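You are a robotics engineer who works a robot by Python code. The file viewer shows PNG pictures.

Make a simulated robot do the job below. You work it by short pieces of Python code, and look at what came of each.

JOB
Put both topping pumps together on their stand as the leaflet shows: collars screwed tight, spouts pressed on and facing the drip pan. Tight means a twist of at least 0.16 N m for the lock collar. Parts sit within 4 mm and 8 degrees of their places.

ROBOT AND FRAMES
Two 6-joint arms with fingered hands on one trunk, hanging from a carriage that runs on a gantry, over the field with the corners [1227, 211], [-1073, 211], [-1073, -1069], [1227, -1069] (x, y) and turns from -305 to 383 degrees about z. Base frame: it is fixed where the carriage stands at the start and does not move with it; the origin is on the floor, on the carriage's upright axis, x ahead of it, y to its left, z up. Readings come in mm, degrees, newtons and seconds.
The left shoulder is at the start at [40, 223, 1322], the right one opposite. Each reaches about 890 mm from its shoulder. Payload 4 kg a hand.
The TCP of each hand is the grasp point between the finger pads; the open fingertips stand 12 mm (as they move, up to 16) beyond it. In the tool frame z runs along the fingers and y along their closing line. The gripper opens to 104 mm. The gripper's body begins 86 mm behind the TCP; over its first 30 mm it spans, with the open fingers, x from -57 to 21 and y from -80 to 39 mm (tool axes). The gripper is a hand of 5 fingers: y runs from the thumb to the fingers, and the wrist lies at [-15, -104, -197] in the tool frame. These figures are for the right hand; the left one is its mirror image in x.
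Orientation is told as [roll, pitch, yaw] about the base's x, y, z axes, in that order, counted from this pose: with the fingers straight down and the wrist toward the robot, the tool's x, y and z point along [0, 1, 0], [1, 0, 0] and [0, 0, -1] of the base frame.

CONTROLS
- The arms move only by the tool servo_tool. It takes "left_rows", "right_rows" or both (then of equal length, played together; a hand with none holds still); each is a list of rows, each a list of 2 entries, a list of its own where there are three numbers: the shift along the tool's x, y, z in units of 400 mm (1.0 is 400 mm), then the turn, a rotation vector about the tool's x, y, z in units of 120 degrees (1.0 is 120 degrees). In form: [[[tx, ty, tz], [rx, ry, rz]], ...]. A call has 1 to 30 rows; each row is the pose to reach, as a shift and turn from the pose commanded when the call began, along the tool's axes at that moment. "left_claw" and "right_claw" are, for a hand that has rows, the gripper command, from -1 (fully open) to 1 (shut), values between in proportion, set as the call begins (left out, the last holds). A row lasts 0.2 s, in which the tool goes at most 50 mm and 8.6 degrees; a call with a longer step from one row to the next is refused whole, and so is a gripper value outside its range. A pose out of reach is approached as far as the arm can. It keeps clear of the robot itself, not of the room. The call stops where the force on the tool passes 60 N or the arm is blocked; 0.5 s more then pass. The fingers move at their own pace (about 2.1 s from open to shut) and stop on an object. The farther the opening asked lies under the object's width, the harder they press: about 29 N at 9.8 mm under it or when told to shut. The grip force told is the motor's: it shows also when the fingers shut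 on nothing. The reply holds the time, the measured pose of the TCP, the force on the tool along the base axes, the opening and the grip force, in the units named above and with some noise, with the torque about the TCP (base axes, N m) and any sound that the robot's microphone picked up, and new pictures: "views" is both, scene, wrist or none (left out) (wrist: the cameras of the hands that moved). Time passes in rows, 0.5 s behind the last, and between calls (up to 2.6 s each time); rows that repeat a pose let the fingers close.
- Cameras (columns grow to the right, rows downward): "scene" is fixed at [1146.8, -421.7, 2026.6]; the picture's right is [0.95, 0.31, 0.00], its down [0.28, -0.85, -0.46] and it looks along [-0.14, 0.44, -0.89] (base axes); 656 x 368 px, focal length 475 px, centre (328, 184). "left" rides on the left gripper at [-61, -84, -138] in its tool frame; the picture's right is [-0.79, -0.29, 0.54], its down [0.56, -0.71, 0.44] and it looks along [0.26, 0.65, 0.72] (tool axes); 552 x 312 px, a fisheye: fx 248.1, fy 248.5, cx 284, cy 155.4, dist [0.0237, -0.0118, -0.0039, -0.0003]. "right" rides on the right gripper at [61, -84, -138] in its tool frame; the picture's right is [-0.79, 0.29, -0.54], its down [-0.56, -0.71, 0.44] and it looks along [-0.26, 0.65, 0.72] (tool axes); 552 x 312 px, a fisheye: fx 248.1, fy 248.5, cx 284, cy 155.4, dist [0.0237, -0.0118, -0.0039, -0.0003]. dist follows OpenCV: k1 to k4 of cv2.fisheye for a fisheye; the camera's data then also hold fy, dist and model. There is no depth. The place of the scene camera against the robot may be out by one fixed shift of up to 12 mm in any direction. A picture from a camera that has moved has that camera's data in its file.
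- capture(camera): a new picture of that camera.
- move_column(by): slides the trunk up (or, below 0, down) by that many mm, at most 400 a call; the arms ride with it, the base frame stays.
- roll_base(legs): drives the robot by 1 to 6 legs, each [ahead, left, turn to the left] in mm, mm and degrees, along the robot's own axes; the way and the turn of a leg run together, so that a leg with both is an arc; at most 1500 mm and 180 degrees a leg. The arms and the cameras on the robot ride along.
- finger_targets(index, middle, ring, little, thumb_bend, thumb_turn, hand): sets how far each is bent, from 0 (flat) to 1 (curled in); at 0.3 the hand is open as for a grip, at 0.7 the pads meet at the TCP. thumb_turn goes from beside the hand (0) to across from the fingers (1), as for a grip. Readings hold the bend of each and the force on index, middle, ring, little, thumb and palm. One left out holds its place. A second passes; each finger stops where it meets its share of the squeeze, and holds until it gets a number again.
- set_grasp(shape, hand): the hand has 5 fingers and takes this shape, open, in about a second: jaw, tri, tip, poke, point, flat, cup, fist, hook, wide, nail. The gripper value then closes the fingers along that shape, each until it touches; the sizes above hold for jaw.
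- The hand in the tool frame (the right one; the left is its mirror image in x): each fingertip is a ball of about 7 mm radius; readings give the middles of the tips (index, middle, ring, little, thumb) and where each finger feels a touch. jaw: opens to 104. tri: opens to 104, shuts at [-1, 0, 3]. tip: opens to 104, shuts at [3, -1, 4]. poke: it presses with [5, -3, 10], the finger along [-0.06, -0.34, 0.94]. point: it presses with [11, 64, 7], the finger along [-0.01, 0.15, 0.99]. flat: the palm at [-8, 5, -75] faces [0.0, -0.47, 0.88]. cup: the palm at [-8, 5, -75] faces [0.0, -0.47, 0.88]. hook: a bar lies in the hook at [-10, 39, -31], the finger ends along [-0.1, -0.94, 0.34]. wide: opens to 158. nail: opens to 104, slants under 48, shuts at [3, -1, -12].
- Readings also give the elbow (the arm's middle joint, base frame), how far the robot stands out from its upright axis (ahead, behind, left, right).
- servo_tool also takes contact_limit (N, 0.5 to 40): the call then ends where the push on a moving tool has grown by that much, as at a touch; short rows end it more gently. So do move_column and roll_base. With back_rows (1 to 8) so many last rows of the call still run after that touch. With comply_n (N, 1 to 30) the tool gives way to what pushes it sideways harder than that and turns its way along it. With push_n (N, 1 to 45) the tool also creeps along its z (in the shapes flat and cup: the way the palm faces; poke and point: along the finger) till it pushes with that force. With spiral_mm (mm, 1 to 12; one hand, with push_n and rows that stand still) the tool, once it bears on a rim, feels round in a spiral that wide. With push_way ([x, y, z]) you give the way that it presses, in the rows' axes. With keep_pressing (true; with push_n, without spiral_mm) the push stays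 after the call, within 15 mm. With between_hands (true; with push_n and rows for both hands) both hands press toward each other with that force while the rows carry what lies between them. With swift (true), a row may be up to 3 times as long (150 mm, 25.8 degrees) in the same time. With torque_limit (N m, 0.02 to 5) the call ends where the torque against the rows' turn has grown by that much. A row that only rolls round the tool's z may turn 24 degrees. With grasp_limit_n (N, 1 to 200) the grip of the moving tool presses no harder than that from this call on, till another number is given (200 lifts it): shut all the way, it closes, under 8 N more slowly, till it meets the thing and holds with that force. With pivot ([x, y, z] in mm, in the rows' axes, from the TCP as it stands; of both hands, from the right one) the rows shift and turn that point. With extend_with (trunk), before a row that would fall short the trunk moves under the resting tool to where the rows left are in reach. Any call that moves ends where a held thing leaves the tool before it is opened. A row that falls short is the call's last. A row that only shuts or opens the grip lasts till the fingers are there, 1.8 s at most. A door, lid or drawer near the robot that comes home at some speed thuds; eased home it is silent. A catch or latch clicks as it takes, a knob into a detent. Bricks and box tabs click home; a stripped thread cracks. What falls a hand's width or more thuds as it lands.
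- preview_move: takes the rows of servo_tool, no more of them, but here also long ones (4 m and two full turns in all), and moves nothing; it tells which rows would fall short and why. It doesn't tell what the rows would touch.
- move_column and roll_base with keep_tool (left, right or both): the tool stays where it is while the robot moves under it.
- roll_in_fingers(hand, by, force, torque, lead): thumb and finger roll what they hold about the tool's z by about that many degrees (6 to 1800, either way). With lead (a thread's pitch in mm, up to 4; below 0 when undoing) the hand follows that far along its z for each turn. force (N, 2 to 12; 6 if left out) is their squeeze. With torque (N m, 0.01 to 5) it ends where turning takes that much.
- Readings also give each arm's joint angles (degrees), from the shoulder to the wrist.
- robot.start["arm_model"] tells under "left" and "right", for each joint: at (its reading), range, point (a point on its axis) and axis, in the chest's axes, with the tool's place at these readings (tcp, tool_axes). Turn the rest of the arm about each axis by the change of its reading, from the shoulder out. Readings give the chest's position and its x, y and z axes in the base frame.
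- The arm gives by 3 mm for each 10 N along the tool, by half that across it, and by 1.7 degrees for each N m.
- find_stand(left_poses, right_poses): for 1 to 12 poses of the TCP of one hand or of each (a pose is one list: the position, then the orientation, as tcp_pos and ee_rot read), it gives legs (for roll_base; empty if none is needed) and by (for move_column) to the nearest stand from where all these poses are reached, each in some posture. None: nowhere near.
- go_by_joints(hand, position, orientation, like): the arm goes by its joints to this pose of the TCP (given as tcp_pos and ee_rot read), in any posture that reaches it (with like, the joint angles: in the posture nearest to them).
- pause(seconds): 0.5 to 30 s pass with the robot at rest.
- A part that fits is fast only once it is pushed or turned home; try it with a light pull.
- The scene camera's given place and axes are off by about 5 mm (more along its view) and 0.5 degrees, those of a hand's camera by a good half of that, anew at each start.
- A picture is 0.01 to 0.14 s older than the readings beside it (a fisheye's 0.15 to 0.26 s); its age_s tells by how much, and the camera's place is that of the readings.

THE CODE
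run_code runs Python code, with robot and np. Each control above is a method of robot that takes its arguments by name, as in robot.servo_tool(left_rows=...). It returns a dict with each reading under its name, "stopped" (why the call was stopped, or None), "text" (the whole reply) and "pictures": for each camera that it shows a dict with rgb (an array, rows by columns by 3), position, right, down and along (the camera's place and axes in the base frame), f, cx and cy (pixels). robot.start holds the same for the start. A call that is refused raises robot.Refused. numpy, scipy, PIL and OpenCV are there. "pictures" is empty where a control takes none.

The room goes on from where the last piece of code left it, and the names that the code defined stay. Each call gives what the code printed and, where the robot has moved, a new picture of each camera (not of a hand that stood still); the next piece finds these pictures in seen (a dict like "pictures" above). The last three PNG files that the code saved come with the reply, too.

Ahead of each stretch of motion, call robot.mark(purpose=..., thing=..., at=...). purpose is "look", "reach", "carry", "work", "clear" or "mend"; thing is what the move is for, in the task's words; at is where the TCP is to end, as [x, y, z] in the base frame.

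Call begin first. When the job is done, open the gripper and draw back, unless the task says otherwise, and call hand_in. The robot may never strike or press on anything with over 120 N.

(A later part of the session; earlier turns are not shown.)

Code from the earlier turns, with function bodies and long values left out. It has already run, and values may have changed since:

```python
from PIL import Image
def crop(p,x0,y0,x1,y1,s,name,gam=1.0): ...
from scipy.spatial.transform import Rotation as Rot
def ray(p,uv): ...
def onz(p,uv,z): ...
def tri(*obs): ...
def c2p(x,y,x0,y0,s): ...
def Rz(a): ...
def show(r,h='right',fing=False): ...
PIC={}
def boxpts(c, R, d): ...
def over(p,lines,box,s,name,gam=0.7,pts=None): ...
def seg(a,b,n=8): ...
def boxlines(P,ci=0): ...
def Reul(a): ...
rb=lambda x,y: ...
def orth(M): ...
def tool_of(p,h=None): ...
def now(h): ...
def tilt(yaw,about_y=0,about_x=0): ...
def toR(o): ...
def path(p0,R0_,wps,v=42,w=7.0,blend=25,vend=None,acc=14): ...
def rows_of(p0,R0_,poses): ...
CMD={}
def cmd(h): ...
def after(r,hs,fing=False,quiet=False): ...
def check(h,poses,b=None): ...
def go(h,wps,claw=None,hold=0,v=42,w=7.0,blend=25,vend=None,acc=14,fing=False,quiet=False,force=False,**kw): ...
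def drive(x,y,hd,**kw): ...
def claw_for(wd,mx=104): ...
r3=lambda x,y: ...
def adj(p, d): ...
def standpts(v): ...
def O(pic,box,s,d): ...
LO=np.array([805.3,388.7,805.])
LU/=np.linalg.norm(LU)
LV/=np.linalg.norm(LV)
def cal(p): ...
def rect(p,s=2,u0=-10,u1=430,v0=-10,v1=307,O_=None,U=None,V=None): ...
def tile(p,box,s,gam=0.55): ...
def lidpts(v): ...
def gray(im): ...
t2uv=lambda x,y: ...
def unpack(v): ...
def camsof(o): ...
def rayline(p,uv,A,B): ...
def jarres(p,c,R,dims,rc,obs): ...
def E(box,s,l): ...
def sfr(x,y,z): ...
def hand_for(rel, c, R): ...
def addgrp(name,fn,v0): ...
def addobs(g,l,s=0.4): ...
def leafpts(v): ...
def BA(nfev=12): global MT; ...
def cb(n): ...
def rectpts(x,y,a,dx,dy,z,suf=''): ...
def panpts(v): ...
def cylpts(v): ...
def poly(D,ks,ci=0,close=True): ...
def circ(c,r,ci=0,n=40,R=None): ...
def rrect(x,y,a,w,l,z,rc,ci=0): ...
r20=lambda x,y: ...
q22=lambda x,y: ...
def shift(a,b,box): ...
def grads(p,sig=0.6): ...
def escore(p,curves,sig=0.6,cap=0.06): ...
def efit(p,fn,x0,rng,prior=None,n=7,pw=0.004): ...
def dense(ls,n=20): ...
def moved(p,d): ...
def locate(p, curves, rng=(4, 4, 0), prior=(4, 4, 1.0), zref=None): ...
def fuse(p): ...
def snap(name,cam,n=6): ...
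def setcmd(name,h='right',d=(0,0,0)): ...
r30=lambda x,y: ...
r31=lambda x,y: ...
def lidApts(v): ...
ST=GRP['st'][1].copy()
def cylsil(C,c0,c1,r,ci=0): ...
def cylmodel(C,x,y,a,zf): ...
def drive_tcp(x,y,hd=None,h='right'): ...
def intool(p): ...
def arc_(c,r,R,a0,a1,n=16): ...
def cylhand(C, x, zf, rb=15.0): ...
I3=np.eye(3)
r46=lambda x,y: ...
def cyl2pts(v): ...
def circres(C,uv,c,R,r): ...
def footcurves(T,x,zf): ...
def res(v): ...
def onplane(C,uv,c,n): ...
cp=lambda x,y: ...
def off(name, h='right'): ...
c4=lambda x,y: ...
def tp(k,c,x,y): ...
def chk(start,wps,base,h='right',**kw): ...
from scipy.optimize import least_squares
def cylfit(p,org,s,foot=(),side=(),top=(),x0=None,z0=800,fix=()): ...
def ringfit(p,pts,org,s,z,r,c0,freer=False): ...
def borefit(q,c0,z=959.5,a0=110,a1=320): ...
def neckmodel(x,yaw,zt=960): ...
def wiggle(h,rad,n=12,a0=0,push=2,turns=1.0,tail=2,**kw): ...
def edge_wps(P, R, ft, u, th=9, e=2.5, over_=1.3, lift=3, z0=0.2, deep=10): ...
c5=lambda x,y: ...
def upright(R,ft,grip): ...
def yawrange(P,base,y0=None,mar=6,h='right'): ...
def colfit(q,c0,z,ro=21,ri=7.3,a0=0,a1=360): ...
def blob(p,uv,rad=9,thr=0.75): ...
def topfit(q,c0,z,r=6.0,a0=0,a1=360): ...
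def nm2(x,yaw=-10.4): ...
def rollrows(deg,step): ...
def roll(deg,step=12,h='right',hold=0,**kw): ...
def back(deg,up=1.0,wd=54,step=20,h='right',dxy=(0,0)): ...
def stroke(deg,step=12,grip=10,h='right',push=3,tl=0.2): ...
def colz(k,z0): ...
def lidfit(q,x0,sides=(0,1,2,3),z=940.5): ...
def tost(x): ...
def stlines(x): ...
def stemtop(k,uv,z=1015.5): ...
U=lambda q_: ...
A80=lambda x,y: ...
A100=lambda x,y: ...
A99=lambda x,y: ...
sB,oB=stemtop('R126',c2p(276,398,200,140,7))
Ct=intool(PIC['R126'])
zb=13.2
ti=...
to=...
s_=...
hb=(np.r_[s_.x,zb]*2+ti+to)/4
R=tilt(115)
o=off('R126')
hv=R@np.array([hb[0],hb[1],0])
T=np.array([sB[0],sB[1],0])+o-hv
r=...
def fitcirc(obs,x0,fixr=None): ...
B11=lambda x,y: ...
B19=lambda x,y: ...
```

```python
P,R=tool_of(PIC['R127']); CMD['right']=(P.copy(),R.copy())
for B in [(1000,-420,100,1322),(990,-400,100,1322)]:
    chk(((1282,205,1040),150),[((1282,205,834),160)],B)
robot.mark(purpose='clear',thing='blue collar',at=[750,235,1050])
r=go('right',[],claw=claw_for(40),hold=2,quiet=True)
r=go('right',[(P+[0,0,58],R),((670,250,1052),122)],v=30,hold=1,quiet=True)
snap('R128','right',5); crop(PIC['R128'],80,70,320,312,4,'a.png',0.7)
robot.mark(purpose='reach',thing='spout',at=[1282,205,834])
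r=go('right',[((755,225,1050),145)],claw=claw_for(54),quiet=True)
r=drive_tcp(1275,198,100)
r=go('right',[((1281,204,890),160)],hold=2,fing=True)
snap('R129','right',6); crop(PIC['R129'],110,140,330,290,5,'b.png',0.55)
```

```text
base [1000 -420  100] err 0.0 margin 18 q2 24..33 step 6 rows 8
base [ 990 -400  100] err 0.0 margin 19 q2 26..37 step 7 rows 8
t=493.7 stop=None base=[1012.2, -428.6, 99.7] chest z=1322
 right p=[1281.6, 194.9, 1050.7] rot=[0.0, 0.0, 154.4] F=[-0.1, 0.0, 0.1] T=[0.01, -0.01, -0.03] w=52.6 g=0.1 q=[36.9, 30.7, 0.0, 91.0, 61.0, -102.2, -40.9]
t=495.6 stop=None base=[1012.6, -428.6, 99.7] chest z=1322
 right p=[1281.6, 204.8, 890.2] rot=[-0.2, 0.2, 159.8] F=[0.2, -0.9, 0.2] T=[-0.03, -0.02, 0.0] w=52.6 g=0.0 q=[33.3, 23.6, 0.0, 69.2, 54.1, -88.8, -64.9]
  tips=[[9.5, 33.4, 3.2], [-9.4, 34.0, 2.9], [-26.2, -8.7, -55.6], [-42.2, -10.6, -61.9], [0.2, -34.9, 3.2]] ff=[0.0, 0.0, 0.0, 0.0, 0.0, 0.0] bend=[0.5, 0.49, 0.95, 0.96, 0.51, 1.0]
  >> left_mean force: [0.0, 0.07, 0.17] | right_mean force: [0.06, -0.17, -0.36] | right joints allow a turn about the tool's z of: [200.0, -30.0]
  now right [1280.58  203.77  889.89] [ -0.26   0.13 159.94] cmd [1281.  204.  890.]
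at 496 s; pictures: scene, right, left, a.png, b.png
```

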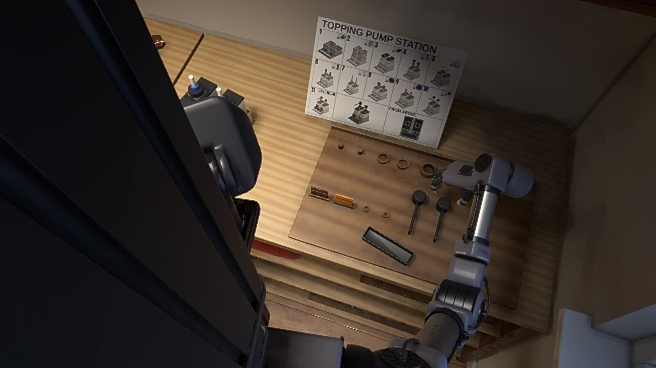

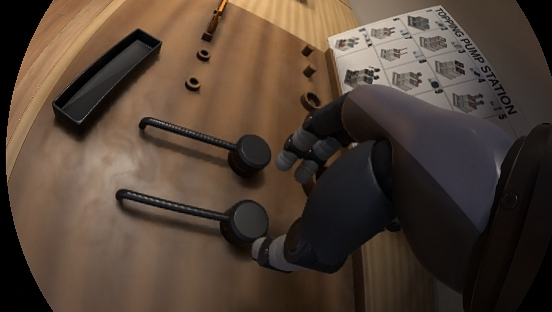

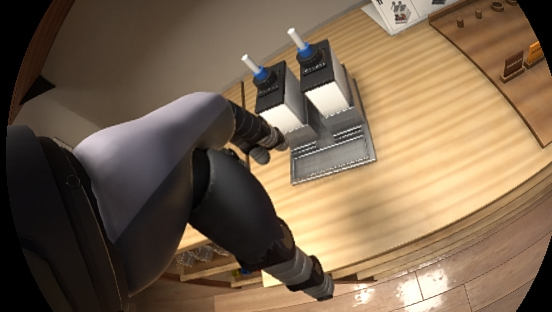

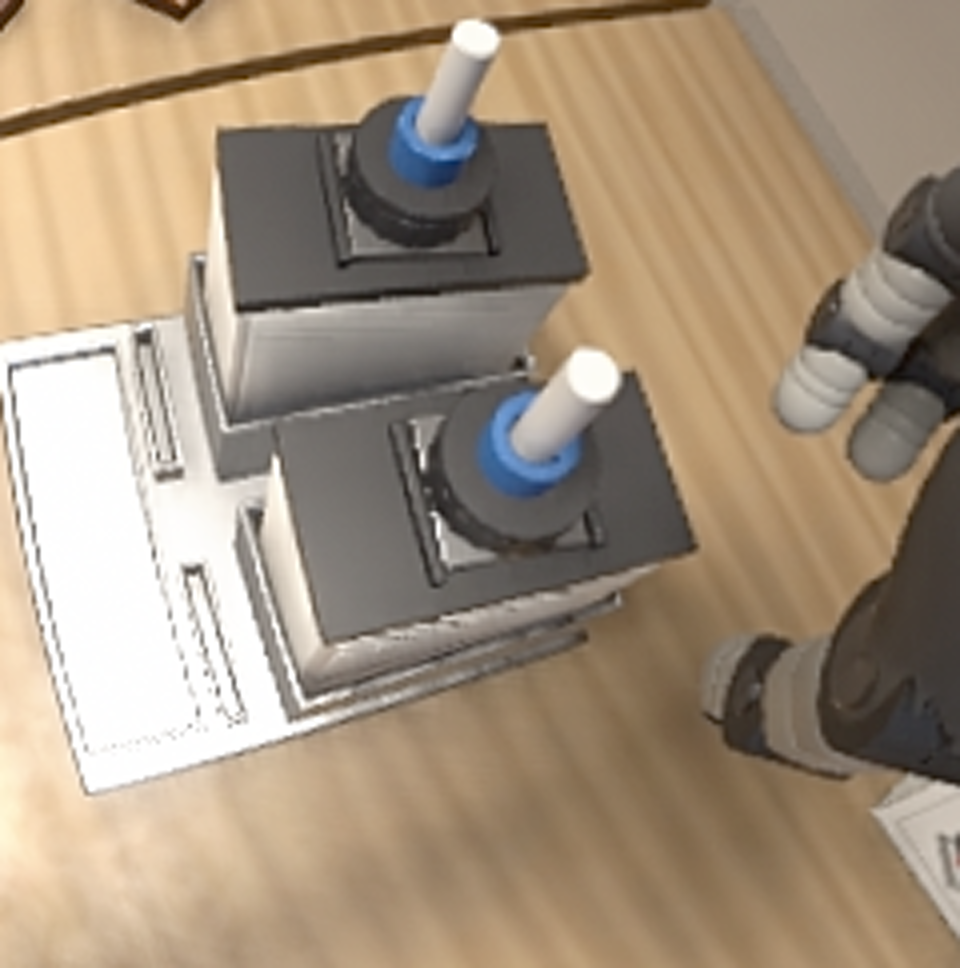

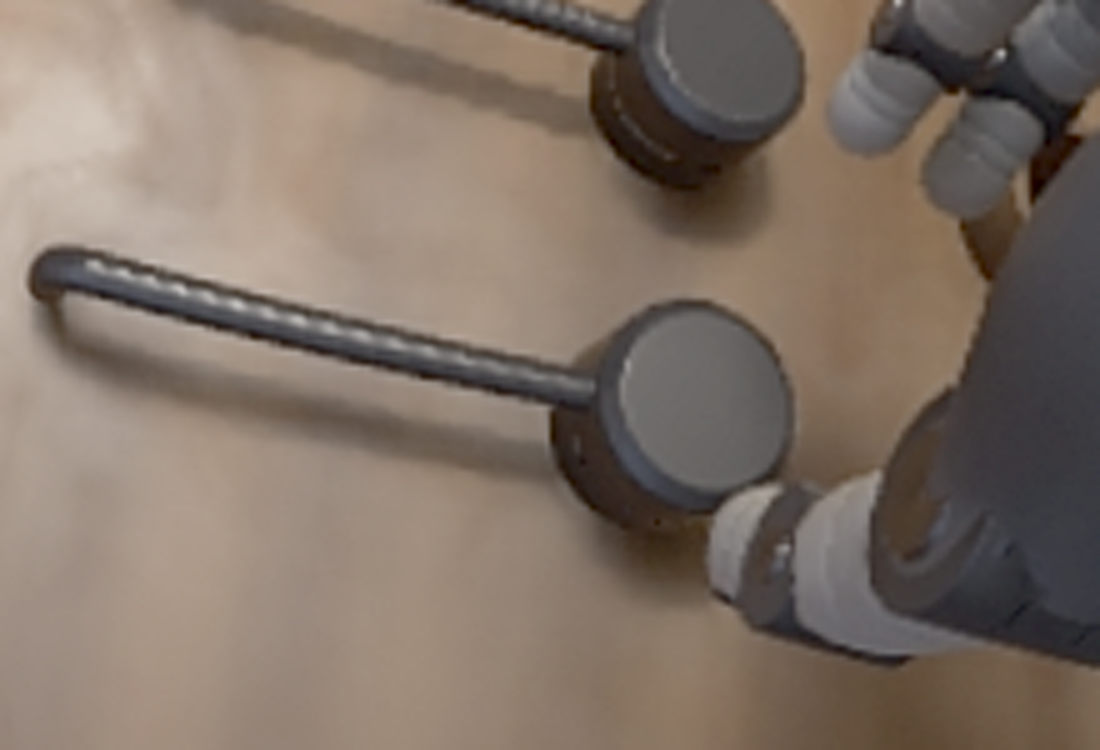

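```python
snap('L129','left',5)
def headmodel(x,zt=841,zb=812):
    return [circ([x[0],x[1],zt],15.8)[0][0],arc_(np.array([x[0],x[1],zt-3.3]),18.5,I3,150,400,30),arc_(np.array([x[0],x[1],zb]),18.3,I3,250,345,16)]
q=cal(PIC['R129']); top=ringfit(q,[(618,395),(640,335),(690,305),(755,335),(790,410),(770,470),(715,490),(655,462)],(110,140),5,841,15.8,[1282,205],True)
bot=ringfit(q,[(550,420),(560,460),(600,512),(650,533),(690,532)],(110,140),5,812,18.3,[1282,205])
t0=onz(q,c2p(590,390,110,140,5),834); t1=onz(q,c2p(75,270,110,140,5),831); print(t0,t1,np.degrees(np.arctan2(*(t1-top)[[1,0]])))
c=(2*top+bot)/3
R=tilt(160); o=off('R129'); Pg=np.array([c[0],c[1],829])+o-R@np.array([-0.8,-0.2,3.5]); print(Pg,o)
robot.mark(purpose='reach',thing='spout',at=list(Pg))
r=go('right',[(Pg+[0,0,32],R),(Pg,R)],v=22,vend=5,quiet=True)
r=go('right',[],claw=1,hold=4,grasp_limit_n=16,fing=True)
snap('R130','right',5); crop(PIC['R130'],100,130,340,270,5,'a.png',0.55)
```

```text
ring [1281.03  205.68   16.01] [ 0.5 -0.3  0.4 -0.5 -0.   0.5 -0.1 -0.5]
ring [1282.21  206.97   18.31] [ 1.1 -0.1 -0.8 -0.2  1.2]
[1281.62  186.99  834.  ] [1281.8   100.62  831.  ] -89.58374612299764
[1280.87  205.14  832.46] [-0.09 -0.28 -0.04]
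t=499.2 stop=None base=[1012.6, -428.6, 99.7] chest z=1322
 right p=[1281.6, 204.2, 831.8] rot=[-0.2, 0.2, 159.8] F=[1.4, -0.1, 1.2] T=[0.0, 0.05, -0.01] w=29.7 g=15.4 q=[34.4, 21.4, 0.0, 57.4, 52.6, -81.9, -73.1]
  tips=[[7.6, 21.8, 4.4], [-10.2, 21.3, 4.0], [-26.8, -6.3, -63.7], [-42.4, -9.1, -69.7], [-0.3, -23.5, 2.9]] ff=[7.5, 8.3, 0.1, 0.0, 15.2, 0.0] bend=[0.59, 0.6, 1.0, 1.0, 0.57, 1.0]
  >> left_mean force: [0.14, -0.04, -0.07] | right_mean force: [-0.16, 0.11, 0.43] | right_touch: [[4.9, 18.5, 4.6], [-8.1, 17.3, 4.2], -, -, [-0.1, -18.5, 2.7]] | right joints allow a turn about the tool's z of: [180.0, -20.0]
  now right [1281.16  203.95  832.12] [ -0.21   0.14 159.96] cmd [1280.87  205.14  832.46]
at 499 s; pictures: scene, right, a.png
```

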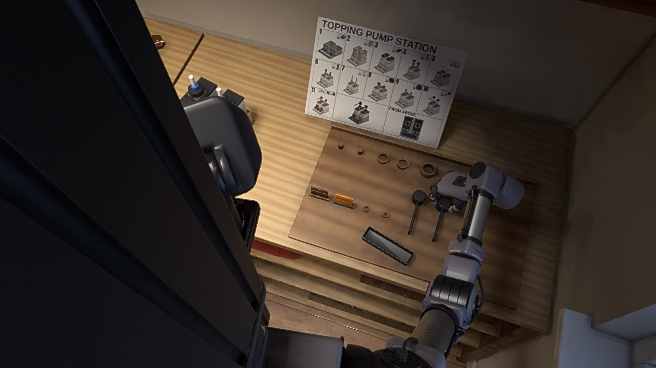

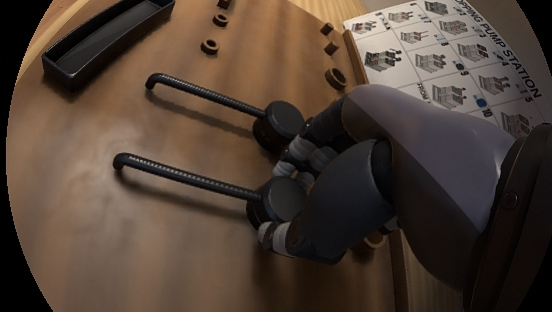

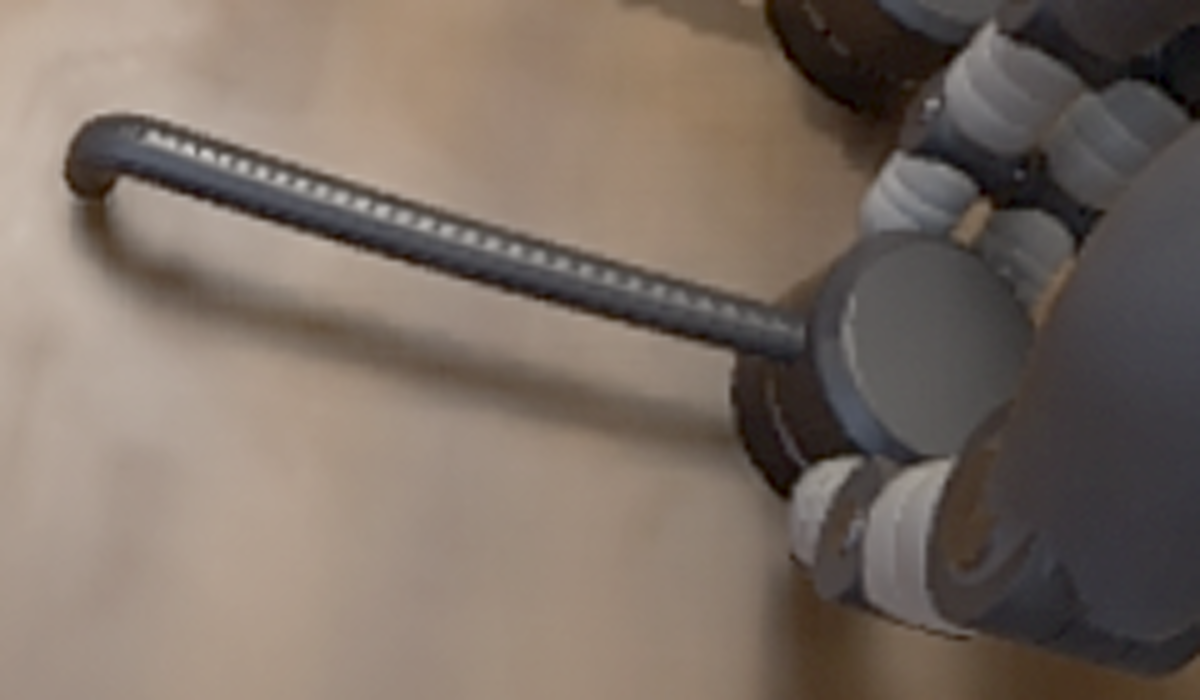

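```python
P=cmd('right')[0]
robot.mark(purpose='carry',thing='spout',at=[532,265,1005])
r=go('right',[(P+[0,0,50],None),(P+[-5,-8,230],160)],acc=8,fing=True)
snap('R131','right',3); crop(PIC['R131'],100,130,340,270,4,'b.png',0.55)
r=drive_tcp(578,268,90)
r=go('right',[((560,279,1049),150)],hold=2,fing=True,vend=5)
snap('R132','right',6); crop(PIC['R132'],100,120,340,270,5,'a.png',0.7)
```

```text
t=501.7 stop=None base=[1012.6, -428.6, 99.7] chest z=1322
 right p=[1277.2, 197.1, 1063.1] rot=[-0.2, 0.2, 159.8] F=[-0.1, 0.2, -0.6] T=[0.0, -0.01, 0.02] w=29.6 g=15.6 q=[40.2, 29.5, 0.0, 88.8, 62.0, -106.1, -45.2]
  tips=[[7.6, 21.8, 4.4], [-10.2, 21.3, 4.0], [-26.8, -4.1, -65.7], [-42.8, -8.0, -70.0], [-0.3, -23.5, 2.9]] ff=[7.5, 8.4, 0.0, 0.0, 14.9, 0.0] bend=[0.59, 0.59, 1.0, 1.0, 0.57, 1.0]
  >> right_touch: [[5.1, 17.6, 3.8], [-8.4, 16.7, 3.3], -, -, [0.3, -19.8, 3.6]] | right joints allow a turn about the tool's z of: [150.0, -10.0]
  now right [1277.64  196.89 1062.95] [ -0.17   0.16 159.91] cmd [1275.87  197.14 1062.46]
t=505.9 stop=None base=[219.9, -304.1, 90.5] chest z=1322
 right p=[575.6, 272.2, 1061.8] rot=[-0.2, 0.2, 150.8] F=[-1.0, -0.4, -0.2] T=[0.0, -0.01, -0.01] w=29.5 g=16.3 q=[40.1, 29.5, 0.0, 88.8, 61.9, -106.1, -45.2]
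  >> right_touch: [[5.4, 17.4, 4.1], [-7.7, 17.5, 4.0], -, -, [-1.0, -19.3, 3.2]]
t=507.0 stop=None base=[220.2, -304.2, 90.6] chest z=1322
 right p=[561.5, 280.3, 1050.0] rot=[-0.2, 0.2, 149.8] F=[0.4, 0.9, 0.3] T=[0.02, 0.0, -0.01] w=29.4 g=16.7 q=[39.9, 26.6, 0.0, 88.0, 58.5, -105.0, -45.3]
  tips=[[7.6, 21.8, 4.4], [-10.2, 21.3, 4.0], [-26.8, -4.1, -65.7], [-43.1, -7.0, -70.7], [-1.1, -24.0, 3.1]] ff=[7.5, 8.6, 0.1, 0.0, 15.0, 0.0] bend=[0.59, 0.59, 1.0, 1.0, 0.58, 1.0]
  >> left_mean force: [-0.07, -0.37, 0.11] | right_mean force: [0.44, 0.17, 0.09] | right_touch: [[5.9, 18.3, 4.0], [-8.0, 16.9, 4.4], -, -, [-0.6, -19.4, 3.0]] | right joints allow a turn about the tool's z of: [150.0, -20.0]
  now right [ 561.09  280.66 1049.91] [ -0.09   0.12 149.96] cmd [ 560.  279. 1049.]
at 507 s; pictures: scene, right, left, b.png, a.png
```

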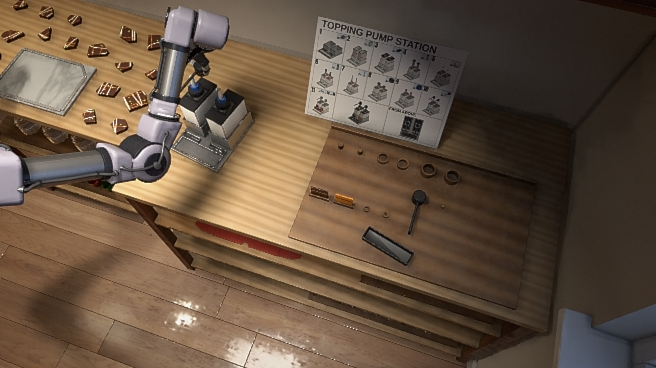

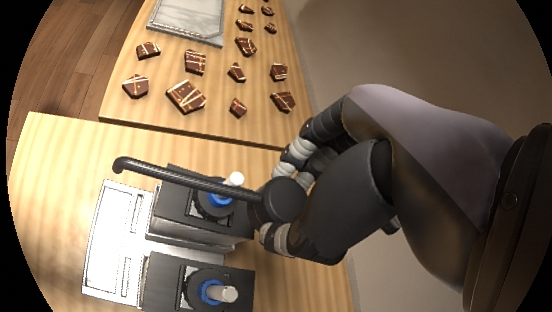

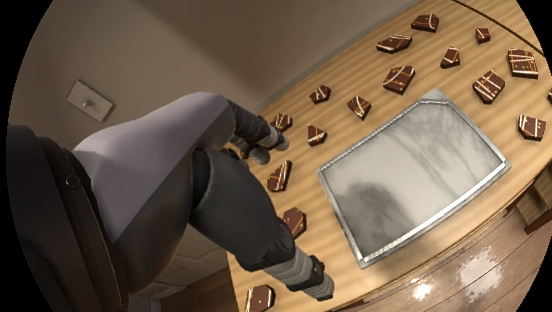

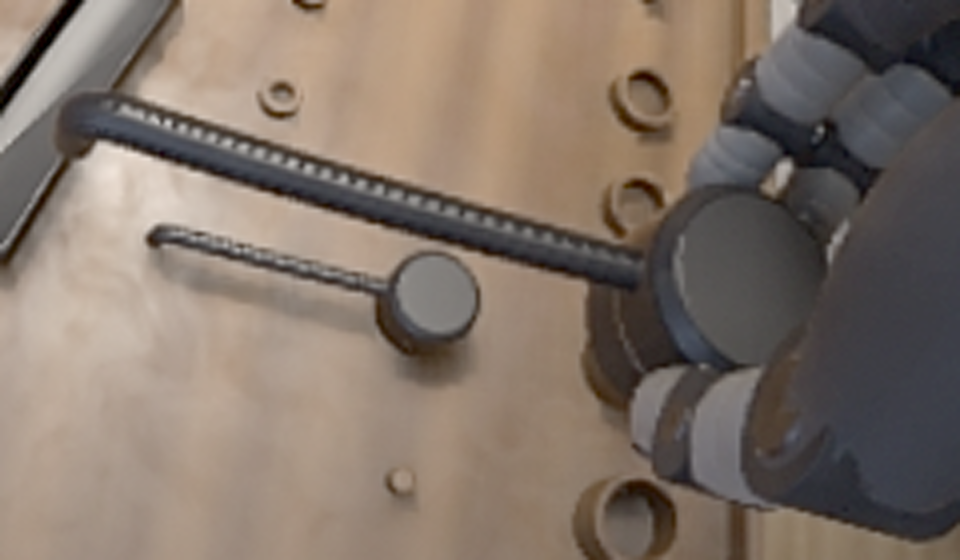

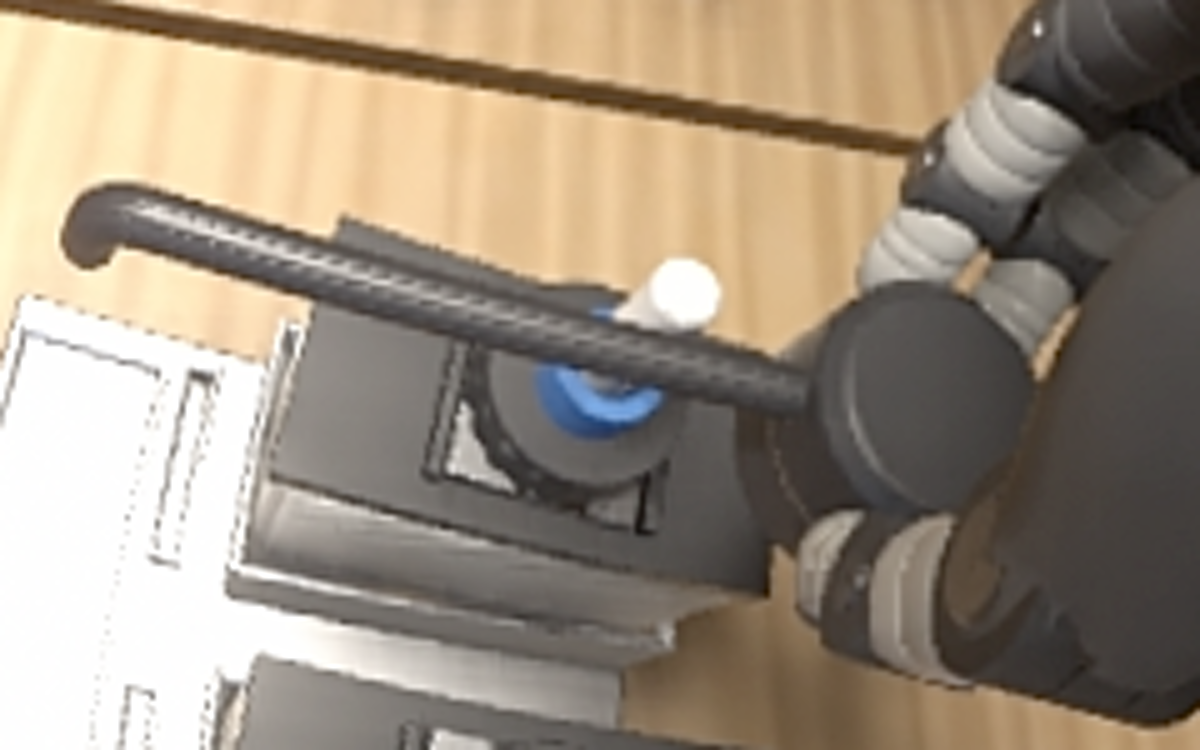

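```python
def spoutfit(k,org,s,top,sh,bot,tube,tip,zb):
    Ct=intool(PIC[k]); U=lambda q_:c2p(q_[0],q_[1],org[0],org[1],s)
    def pose(x):
        Rs=Rot.from_euler('xy',x[3:5],degrees=True).as_matrix()@Rz(x[5])@np.diag([1,-1,-1]); return np.array([x[0],x[1],x[2]]),Rs   # origin: head bottom centre, x along tube, z up
    def res(x):
        c,Rs=pose(x); W=lambda a_,z:c+Rs@[a_,0,z]
        o_=[circres(Ct,U(q_),W(0,29),Rs,15.9) for q_ in top]+[circres(Ct,U(q_),W(0,25.6),Rs,18.5) for q_ in sh]+[circres(Ct,U(q_),c,Rs,18.3) for q_ in bot]
        o_+=[rayline(Ct,U(q_),W(18.5,22),W(104,19.3)) for q_ in tube]
        d=ray(Ct,U(tip)); o_+=list(0.7*np.cross(W(108.5,7)-Ct['position'],d))
        return o_+[1.5*(x[2]-zb),0.25*x[3],0.25*x[4]]
    s_=least_squares(res,[-1,0,zb,0,0,-20]); print(k,s_.x,'rms %.2f'%np.sqrt(np.mean(s_.fun**2))); return pose(s_.x)
c0_,R0s=spoutfit('R130',(100,130),5,[(850,335),(868,280),(915,242),(985,275),(1030,340),(985,440),(940,458),(880,412)],[(810,335),(830,272),(905,231),(835,420)],[(731,385),(742,440),(785,495)],[(800,335),(500,252),(150,148)],(92,178),20)
cs,Rs=spoutfit('R132',(100,120),5,[(852,385),(868,330),(915,292),(985,325),(1030,390),(985,492),(940,510),(880,462)],[(815,380),(835,320),(910,281),(835,465)],[(735,440),(745,495),(785,545)],[(800,388),(500,315),(150,215)],(88,246),20)
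P,R=tool_of(PIC['R130']); print('on board: axes',R@R0s,P+R@c0_)
P,R=tool_of(PIC['R132']); print('now: axes',R@Rs,P+R@cs)
sA,oA=stemtop('R132',c2p(685,295,100,120,5)); print(sA)
```

```text
R130 [ -0.82  -0.28  20.56   1.64   0.68 -19.24] rms 0.93
R132 [ -1.15  -0.28  20.57   1.72   0.74 -20.46] rms 0.91
on board: axes [[-0.02  1.   -0.03]
 [-1.   -0.02  0.02]
 [ 0.02  0.03  1.  ]] [1282.01  204.8   811.41]
now: axes [[-0.17  0.99 -0.02]
 [-0.99 -0.17  0.03]
 [ 0.02  0.03  1.  ]] [ 562.19  281.35 1029.39]
[ 531.33  264.76 1015.5 ]
at 507 s; pictures: none, as the robot has not moved
```

```python
hb=np.array([-0.7,-0.1,20.3]); R=tilt(149); o=off('R132'); hv=R@np.array([hb[0],hb[1],0]); T=np.array([sA[0],sA[1],0])+o-hv; print(T,o)
robot.mark(purpose='carry',thing='spout',at=list(T+[0,0,1015]))
r=go('right',[(T+[0,0,1047],R),(T+[0,0,1042],R)],v=12,acc=8,vend=4,blend=2,quiet=True)
r=go('right',[(T+[0,0,1010],R)],v=2.5,acc=2.5,vend=2.5,contact_limit=2,fing=True)
snap('R133','right',4); crop(PIC['R133'],100,120,340,270,5,'a.png',0.7); snap('S133','scene',6); crop(PIC['S133'],160,50,260,150,9,'b.png',0.6)
```

```text
[529.59 262.74  -0.95] [-1.29 -1.48 -0.95]
t=510.0 stop=stopped in row 6 (right hand): the force on the tool changed by as much as was asked; the commanded pose now lies on the row's line, as far along as the tool got base=[220.2, -304.2, 90.6] chest z=1322
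 right p=[530.4, 264.0, 1033.0] rot=[0.1, -0.1, 149.2] F=[-0.2, 0.5, -0.5] T=[-0.01, 0.0, 0.0] w=28.9 g=16.2 q=[34.4, 24.4, 0.0, 95.2, 57.1, -104.0, -41.4]
  tips=[[7.6, 21.8, 4.4], [-10.2, 21.3, 4.0], [-26.8, -4.1, -65.7], [-43.1, -7.0, -70.7], [-1.1, -24.0, 3.1]] ff=[7.7, 8.7, 0.1, 0.1, 14.9, 0.1] bend=[0.59, 0.59, 1.0, 1.0, 0.58, 1.0]
  >> right_touch: [[5.6, 18.4, 4.0], [-8.1, 17.4, 4.4], -, -, [-0.1, -19.5, 2.9]] | right joints allow a turn about the tool's z of: [150.0, -20.0] | stopped in row 6 (right hand): the force on the tool changed by as much as was asked; the commanded pose now lies on the row's line, as far along as the tool got
  now right [ 530.8   262.74 1032.15] [  0.14  -0.07 149.25] cmd None
at 510 s; pictures: scene, right, a.png, b.png
```

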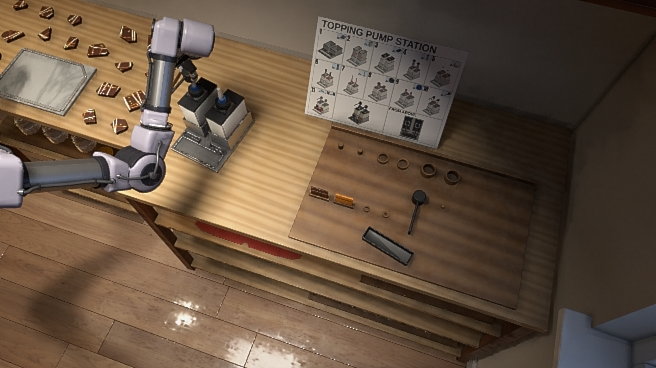

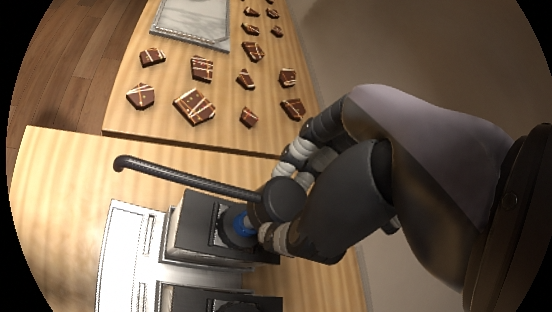

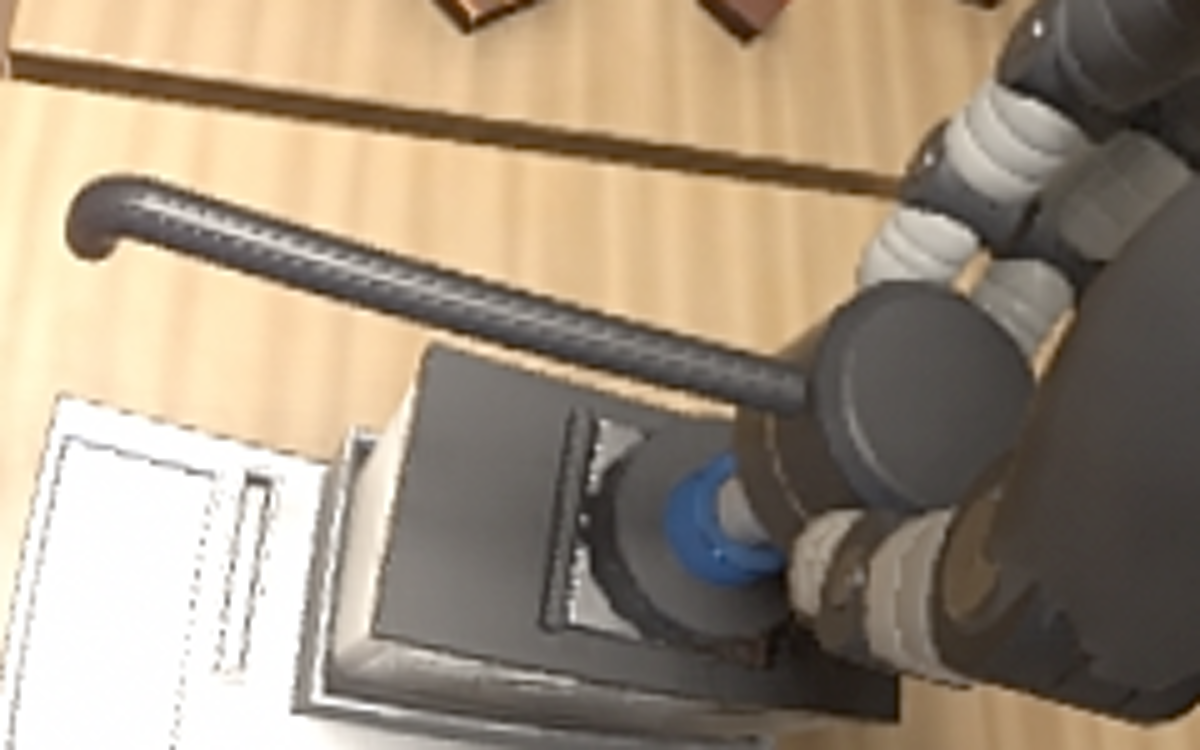

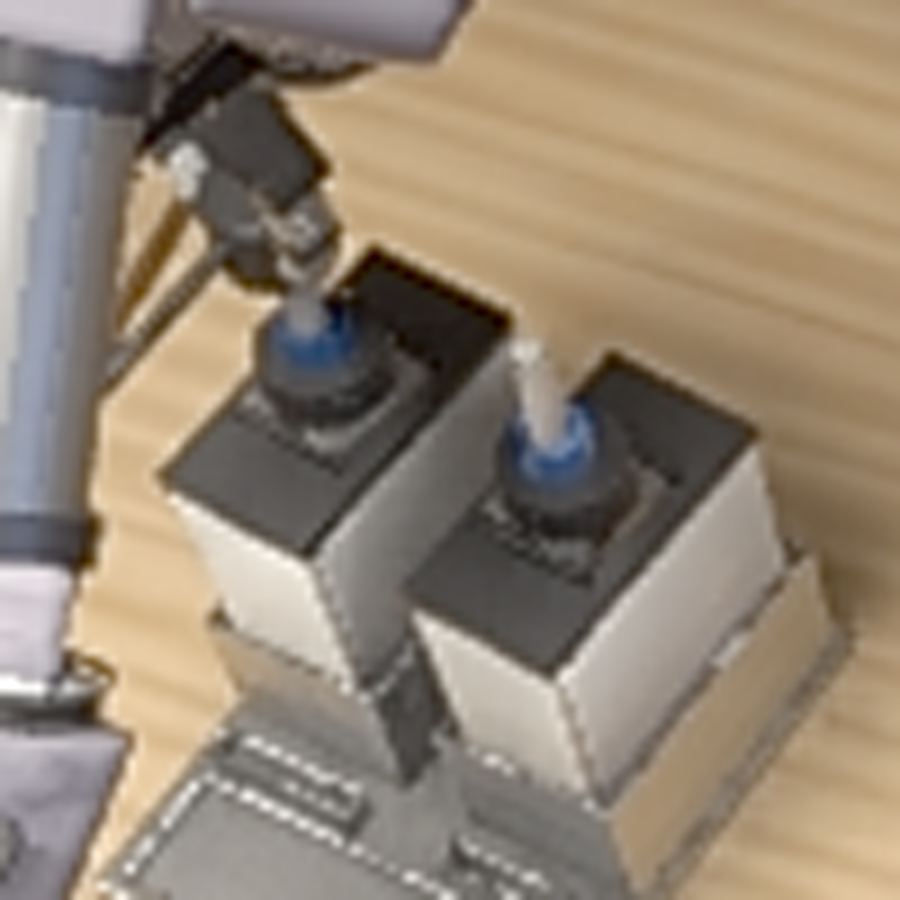

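```python
P,R_=tool_of(PIC['R133']); CMD['right']=(P.copy(),R_.copy())
robot.mark(purpose='work',thing='spout',at=list(P-[0,0,16]))
r=go('right',[(P-[0,0,24],R_)],claw=1,grasp_limit_n=26,v=2,acc=2,vend=2,contact_limit=12,fing=True)
print(r['text'][-600:])
snap('R134','right',4); crop(PIC['R134'],100,120,340,270,5,'a.png',0.7)
```

```text
t=512.1 stop=stopped in row 8 (right hand): the force on the tool changed by as much as was asked; the commanded pose now lies on the row's line, as far along as the tool got base=[220.2, -304.2, 90.6] chest z=1321
 right p=[530.2, 264.0, 1026.0] rot=[0.1, -0.1, 149.2] F=[0.7, 0.1, -0.6] T=[0.03, 0.0, 0.02] w=26.5 g=26.1 q=[34.1, 24.0, 0.0, 94.6, 56.5, -103.4, -42.1]
  tips=[[6.5, 20.5, 4.0], [-10.2, 21.3, 4.0], [-26.8, -4.1, -65.7], [-43.2, -7.5, -70.0], [0.0, -22.4, 3.1]] ff=[12.9, 14.6, 0.0, 0.0, 25.4, 0.0] bend=[0.59, 0.6, 1.0, 1.0, 0.58, 1.0]
  >> right_touch: [[5.0, 17.9, 4.3], [-7.6, 17.4, 4.5], -, -, [0.2, -17.4, 3.0]] | right joints allow a turn about the tool's z of: [150.0, -20.0] | heard: snap | stopped in row 8 (right hand): the force on the tool changed by as much as was asked; the commanded pose now lies on the row's line, as far along as the tool got
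  now right [ 530.51  263.82 1026.47] [  0.07  -0.17 149.22] cmd None
 [0.2, -17.4, 3.0]]
right_joint angles: [34.1, 24.0, 0.0, 94.6, 56.5, -103.4, -42.1]
right_elbow: [574.5, -58.6, 1077.8]
right joints allow a turn about the tool's z of: [150.0, -20.0]
trunk travel left (down, up): [-575.0, 225.0]
robot x, y, heading: [220.2, -304.2, 90.6]
stands out: [630.0, 94.0, 489.0, 470.0]
chest position: [216.5, -305.0, 1321.4]
chest axes: [[-0.0097, 1.0, 0.0], [-1.0, -0.0097, 0.0], [0.0, 0.0, 1.0]]
heard: snap
stopped in row 8 (right hand): the force on the tool changed by as much as was asked; the commanded pose now lies on the row's line, as far along as the tool got
at 512 s; pictures: scene, right, a.png
```

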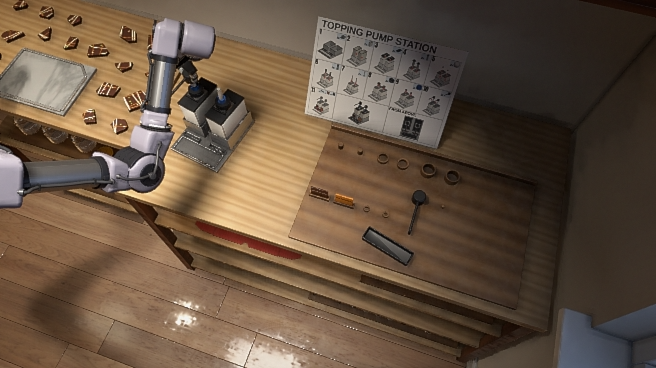

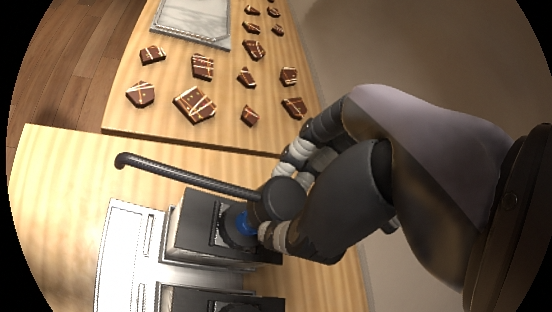

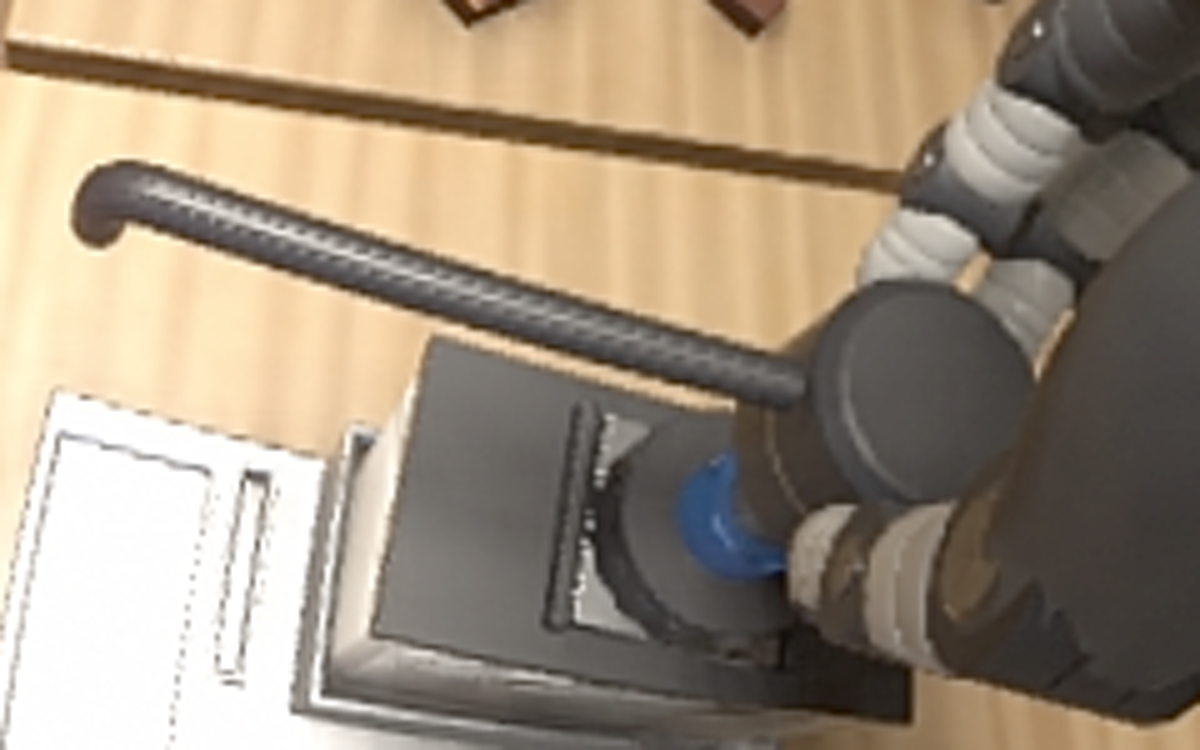

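```python
P,R_=tool_of(PIC['R134']); CMD['right']=(P.copy(),R_.copy())
r=go('right',[(P-[0,0,14],R_)],v=2,acc=2,vend=2,contact_limit=18,fing=True)
snap('R135','right',4); crop(PIC['R135'],100,120,340,270,5,'a.png',0.7); print(tool_of(PIC['R135'])[0])
```

```text
t=514.2 stop=stopped in row 7 (right hand): the force on the tool changed by as much as was asked; the commanded pose now lies on the row's line, as far along as the tool got base=[220.2, -304.2, 90.6] chest z=1321
 right p=[530.9, 264.9, 1023.5] rot=[0.0, -0.1, 149.2] F=[0.3, -0.3, 3.1] T=[-0.02, -0.02, 0.0] w=27.1 g=26.2 q=[33.9, 23.9, 0.0, 94.3, 56.3, -103.1, -42.5]
  tips=[[6.5, 20.5, 4.0], [-9.8, 19.8, 3.5], [-26.8, -4.1, -65.7], [-43.2, -7.5, -70.0], [0.0, -22.4, 3.1]] ff=[13.5, 14.9, 0.1, 0.0, 26.3, 0.1] bend=[0.59, 0.6, 1.0, 1.0, 0.57, 1.0]
  >> right_touch: [[5.2, 17.4, 4.2], [-8.0, 17.4, 4.0], -, -, [-0.4, -18.3, 3.5]] | right joints allow a turn about the tool's z of: [150.0, -20.0] | stopped in row 7 (right hand): the force on the tool changed by as much as was asked; the commanded pose now lies on the row's line, as far along as the tool got
  now right [ 531.46  264.81 1023.48] [  0.06  -0.1  149.17] cmd None
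[ 531.18  264.85 1023.49]
at 514 s; pictures: scene, right, a.png
```

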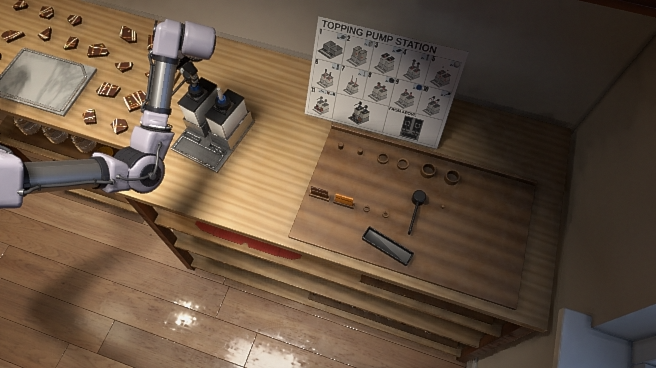

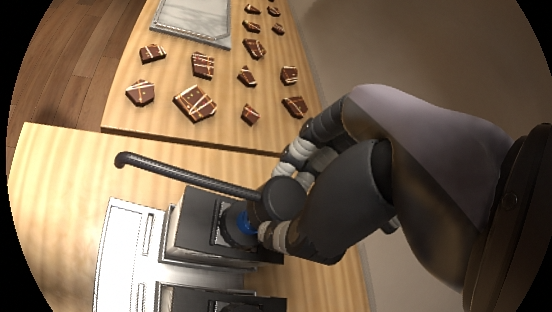

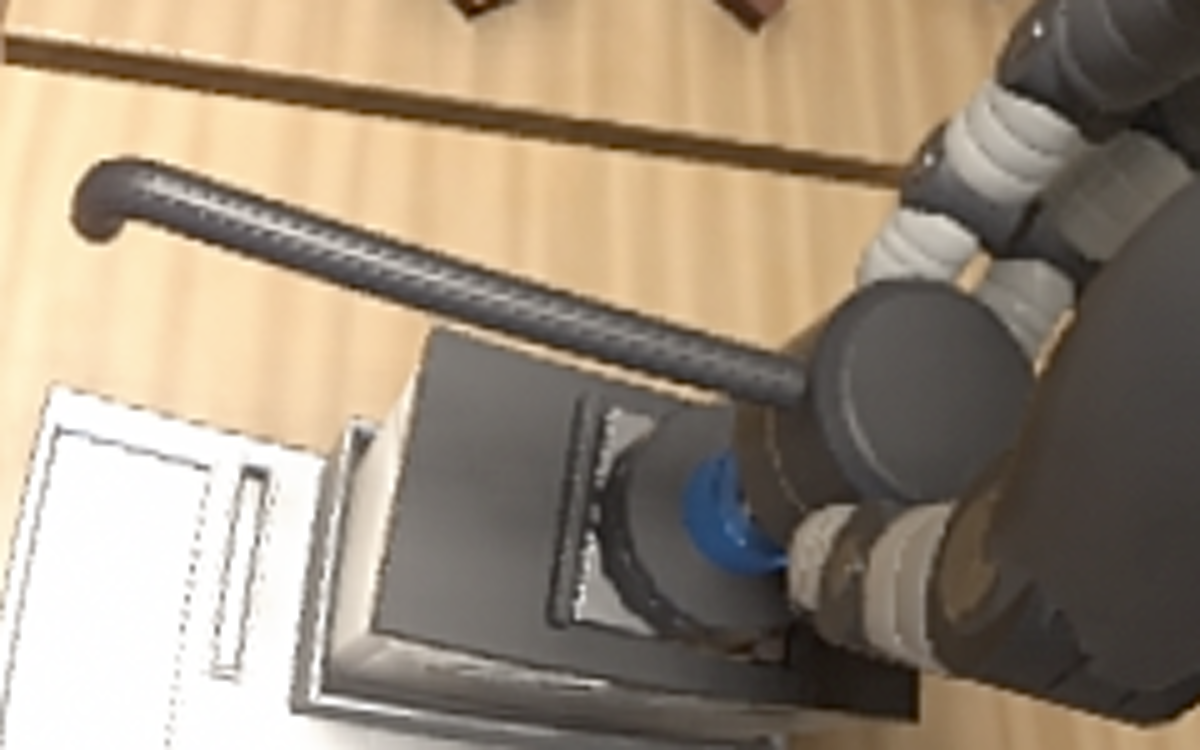

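```python
q=cal(PIC['R111']); print(LO,LU,LV)
im=rect(q,10,95,195,0,95); Image.fromarray((255*(im/255.)**0.5).astype(np.uint8)).save('a.png')
q=cal(PIC['R110']); im=rect(q,10,95,195,0,95); Image.fromarray((255*(im/255.)**0.5).astype(np.uint8)).save('b.png')
```

```text
[805.3 388.7 805. ] [1.   0.01 0.  ] [-0.01  0.51  0.86]
at 514 s; pictures: a.png, b.png
```

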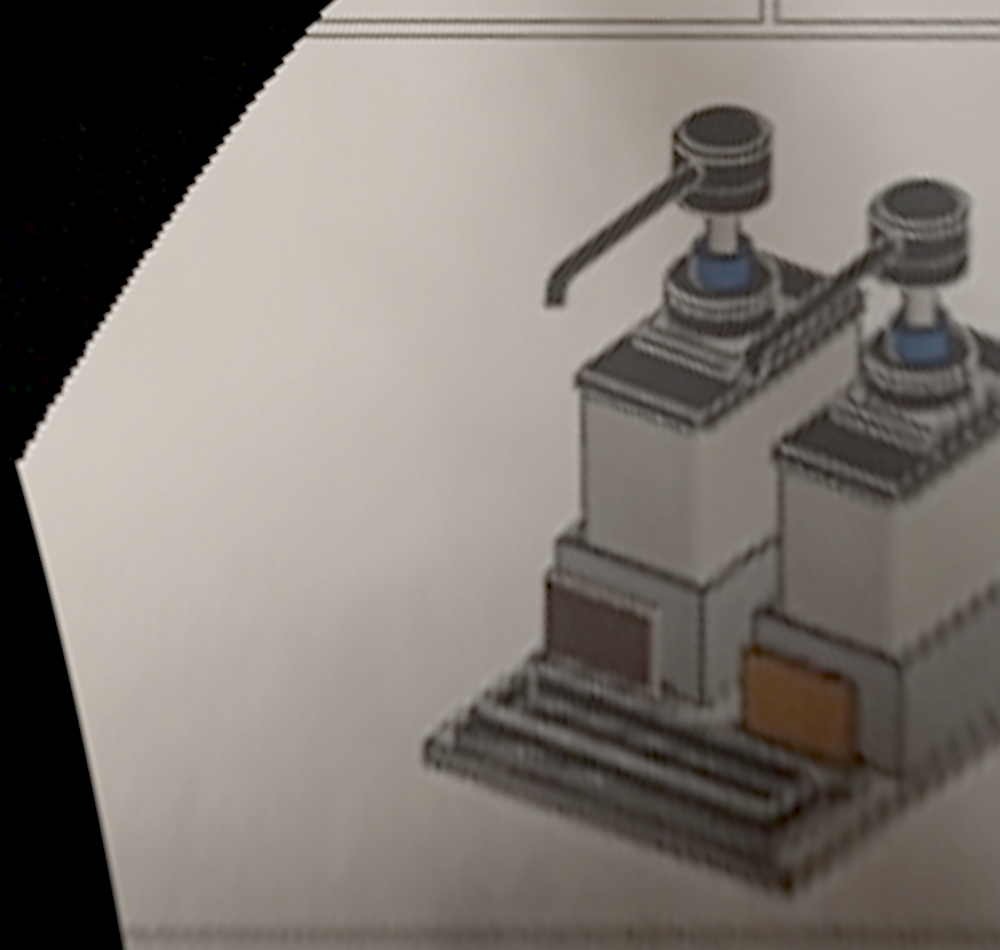

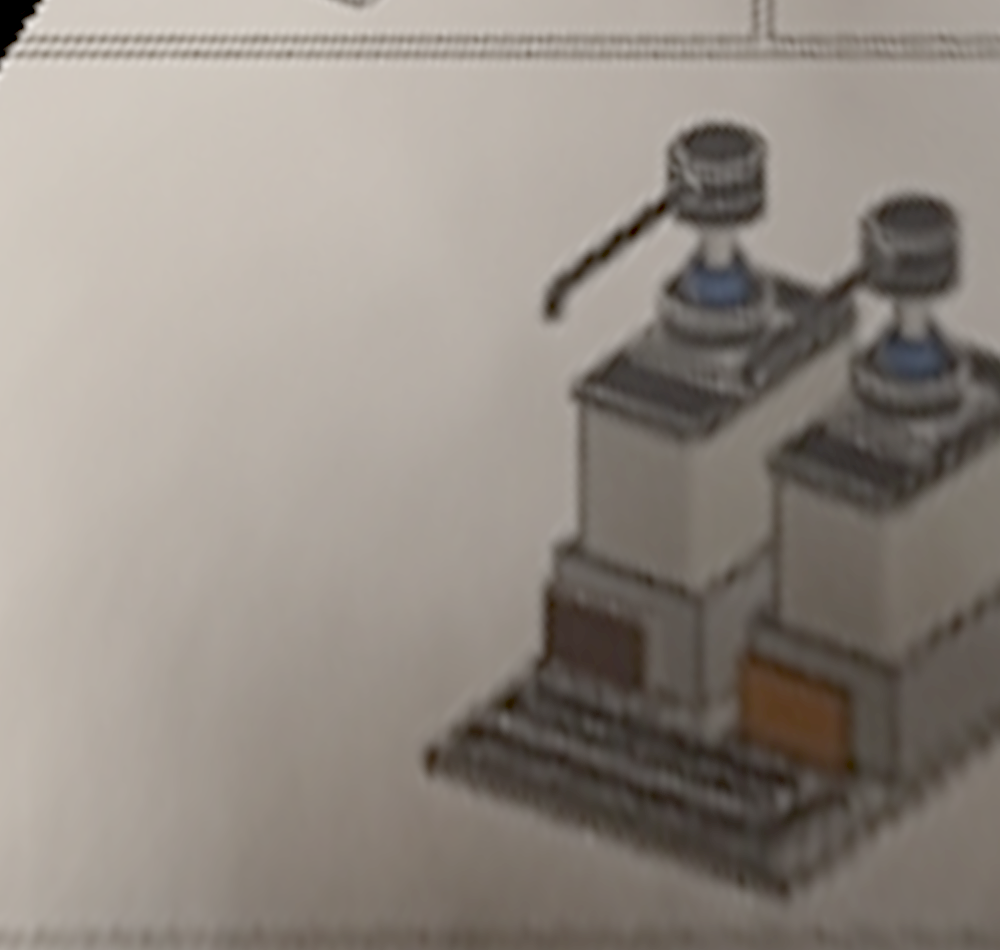

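```python
cs,Rs=spoutfit('R135',(100,120),5,[(848,382),(864,328),(912,290),(985,323),(1030,388),(985,488),(940,504),(878,458)],[(810,378),(830,318),(905,279),(830,462)],[(733,435),(743,490),(785,541)],[(800,382),(500,298),(150,190)],(97,220),20)
P,R_=tool_of(PIC['R135']); W_=R_@Rs; print(W_,np.degrees(np.arctan2(W_[1,0],W_[0,0]))+1.1, 'target',ST[2]-90)
```

```text
R135 [ -0.95   0.1   20.57   1.53  -0.06 -18.59] rms 0.91
[[-0.21  0.98 -0.02]
 [-0.98 -0.21  0.01]
 [ 0.01  0.02  1.  ]] -101.13506512644626 target -99.85052987693453
at 514 s; pictures: none, as the robot has not moved
```

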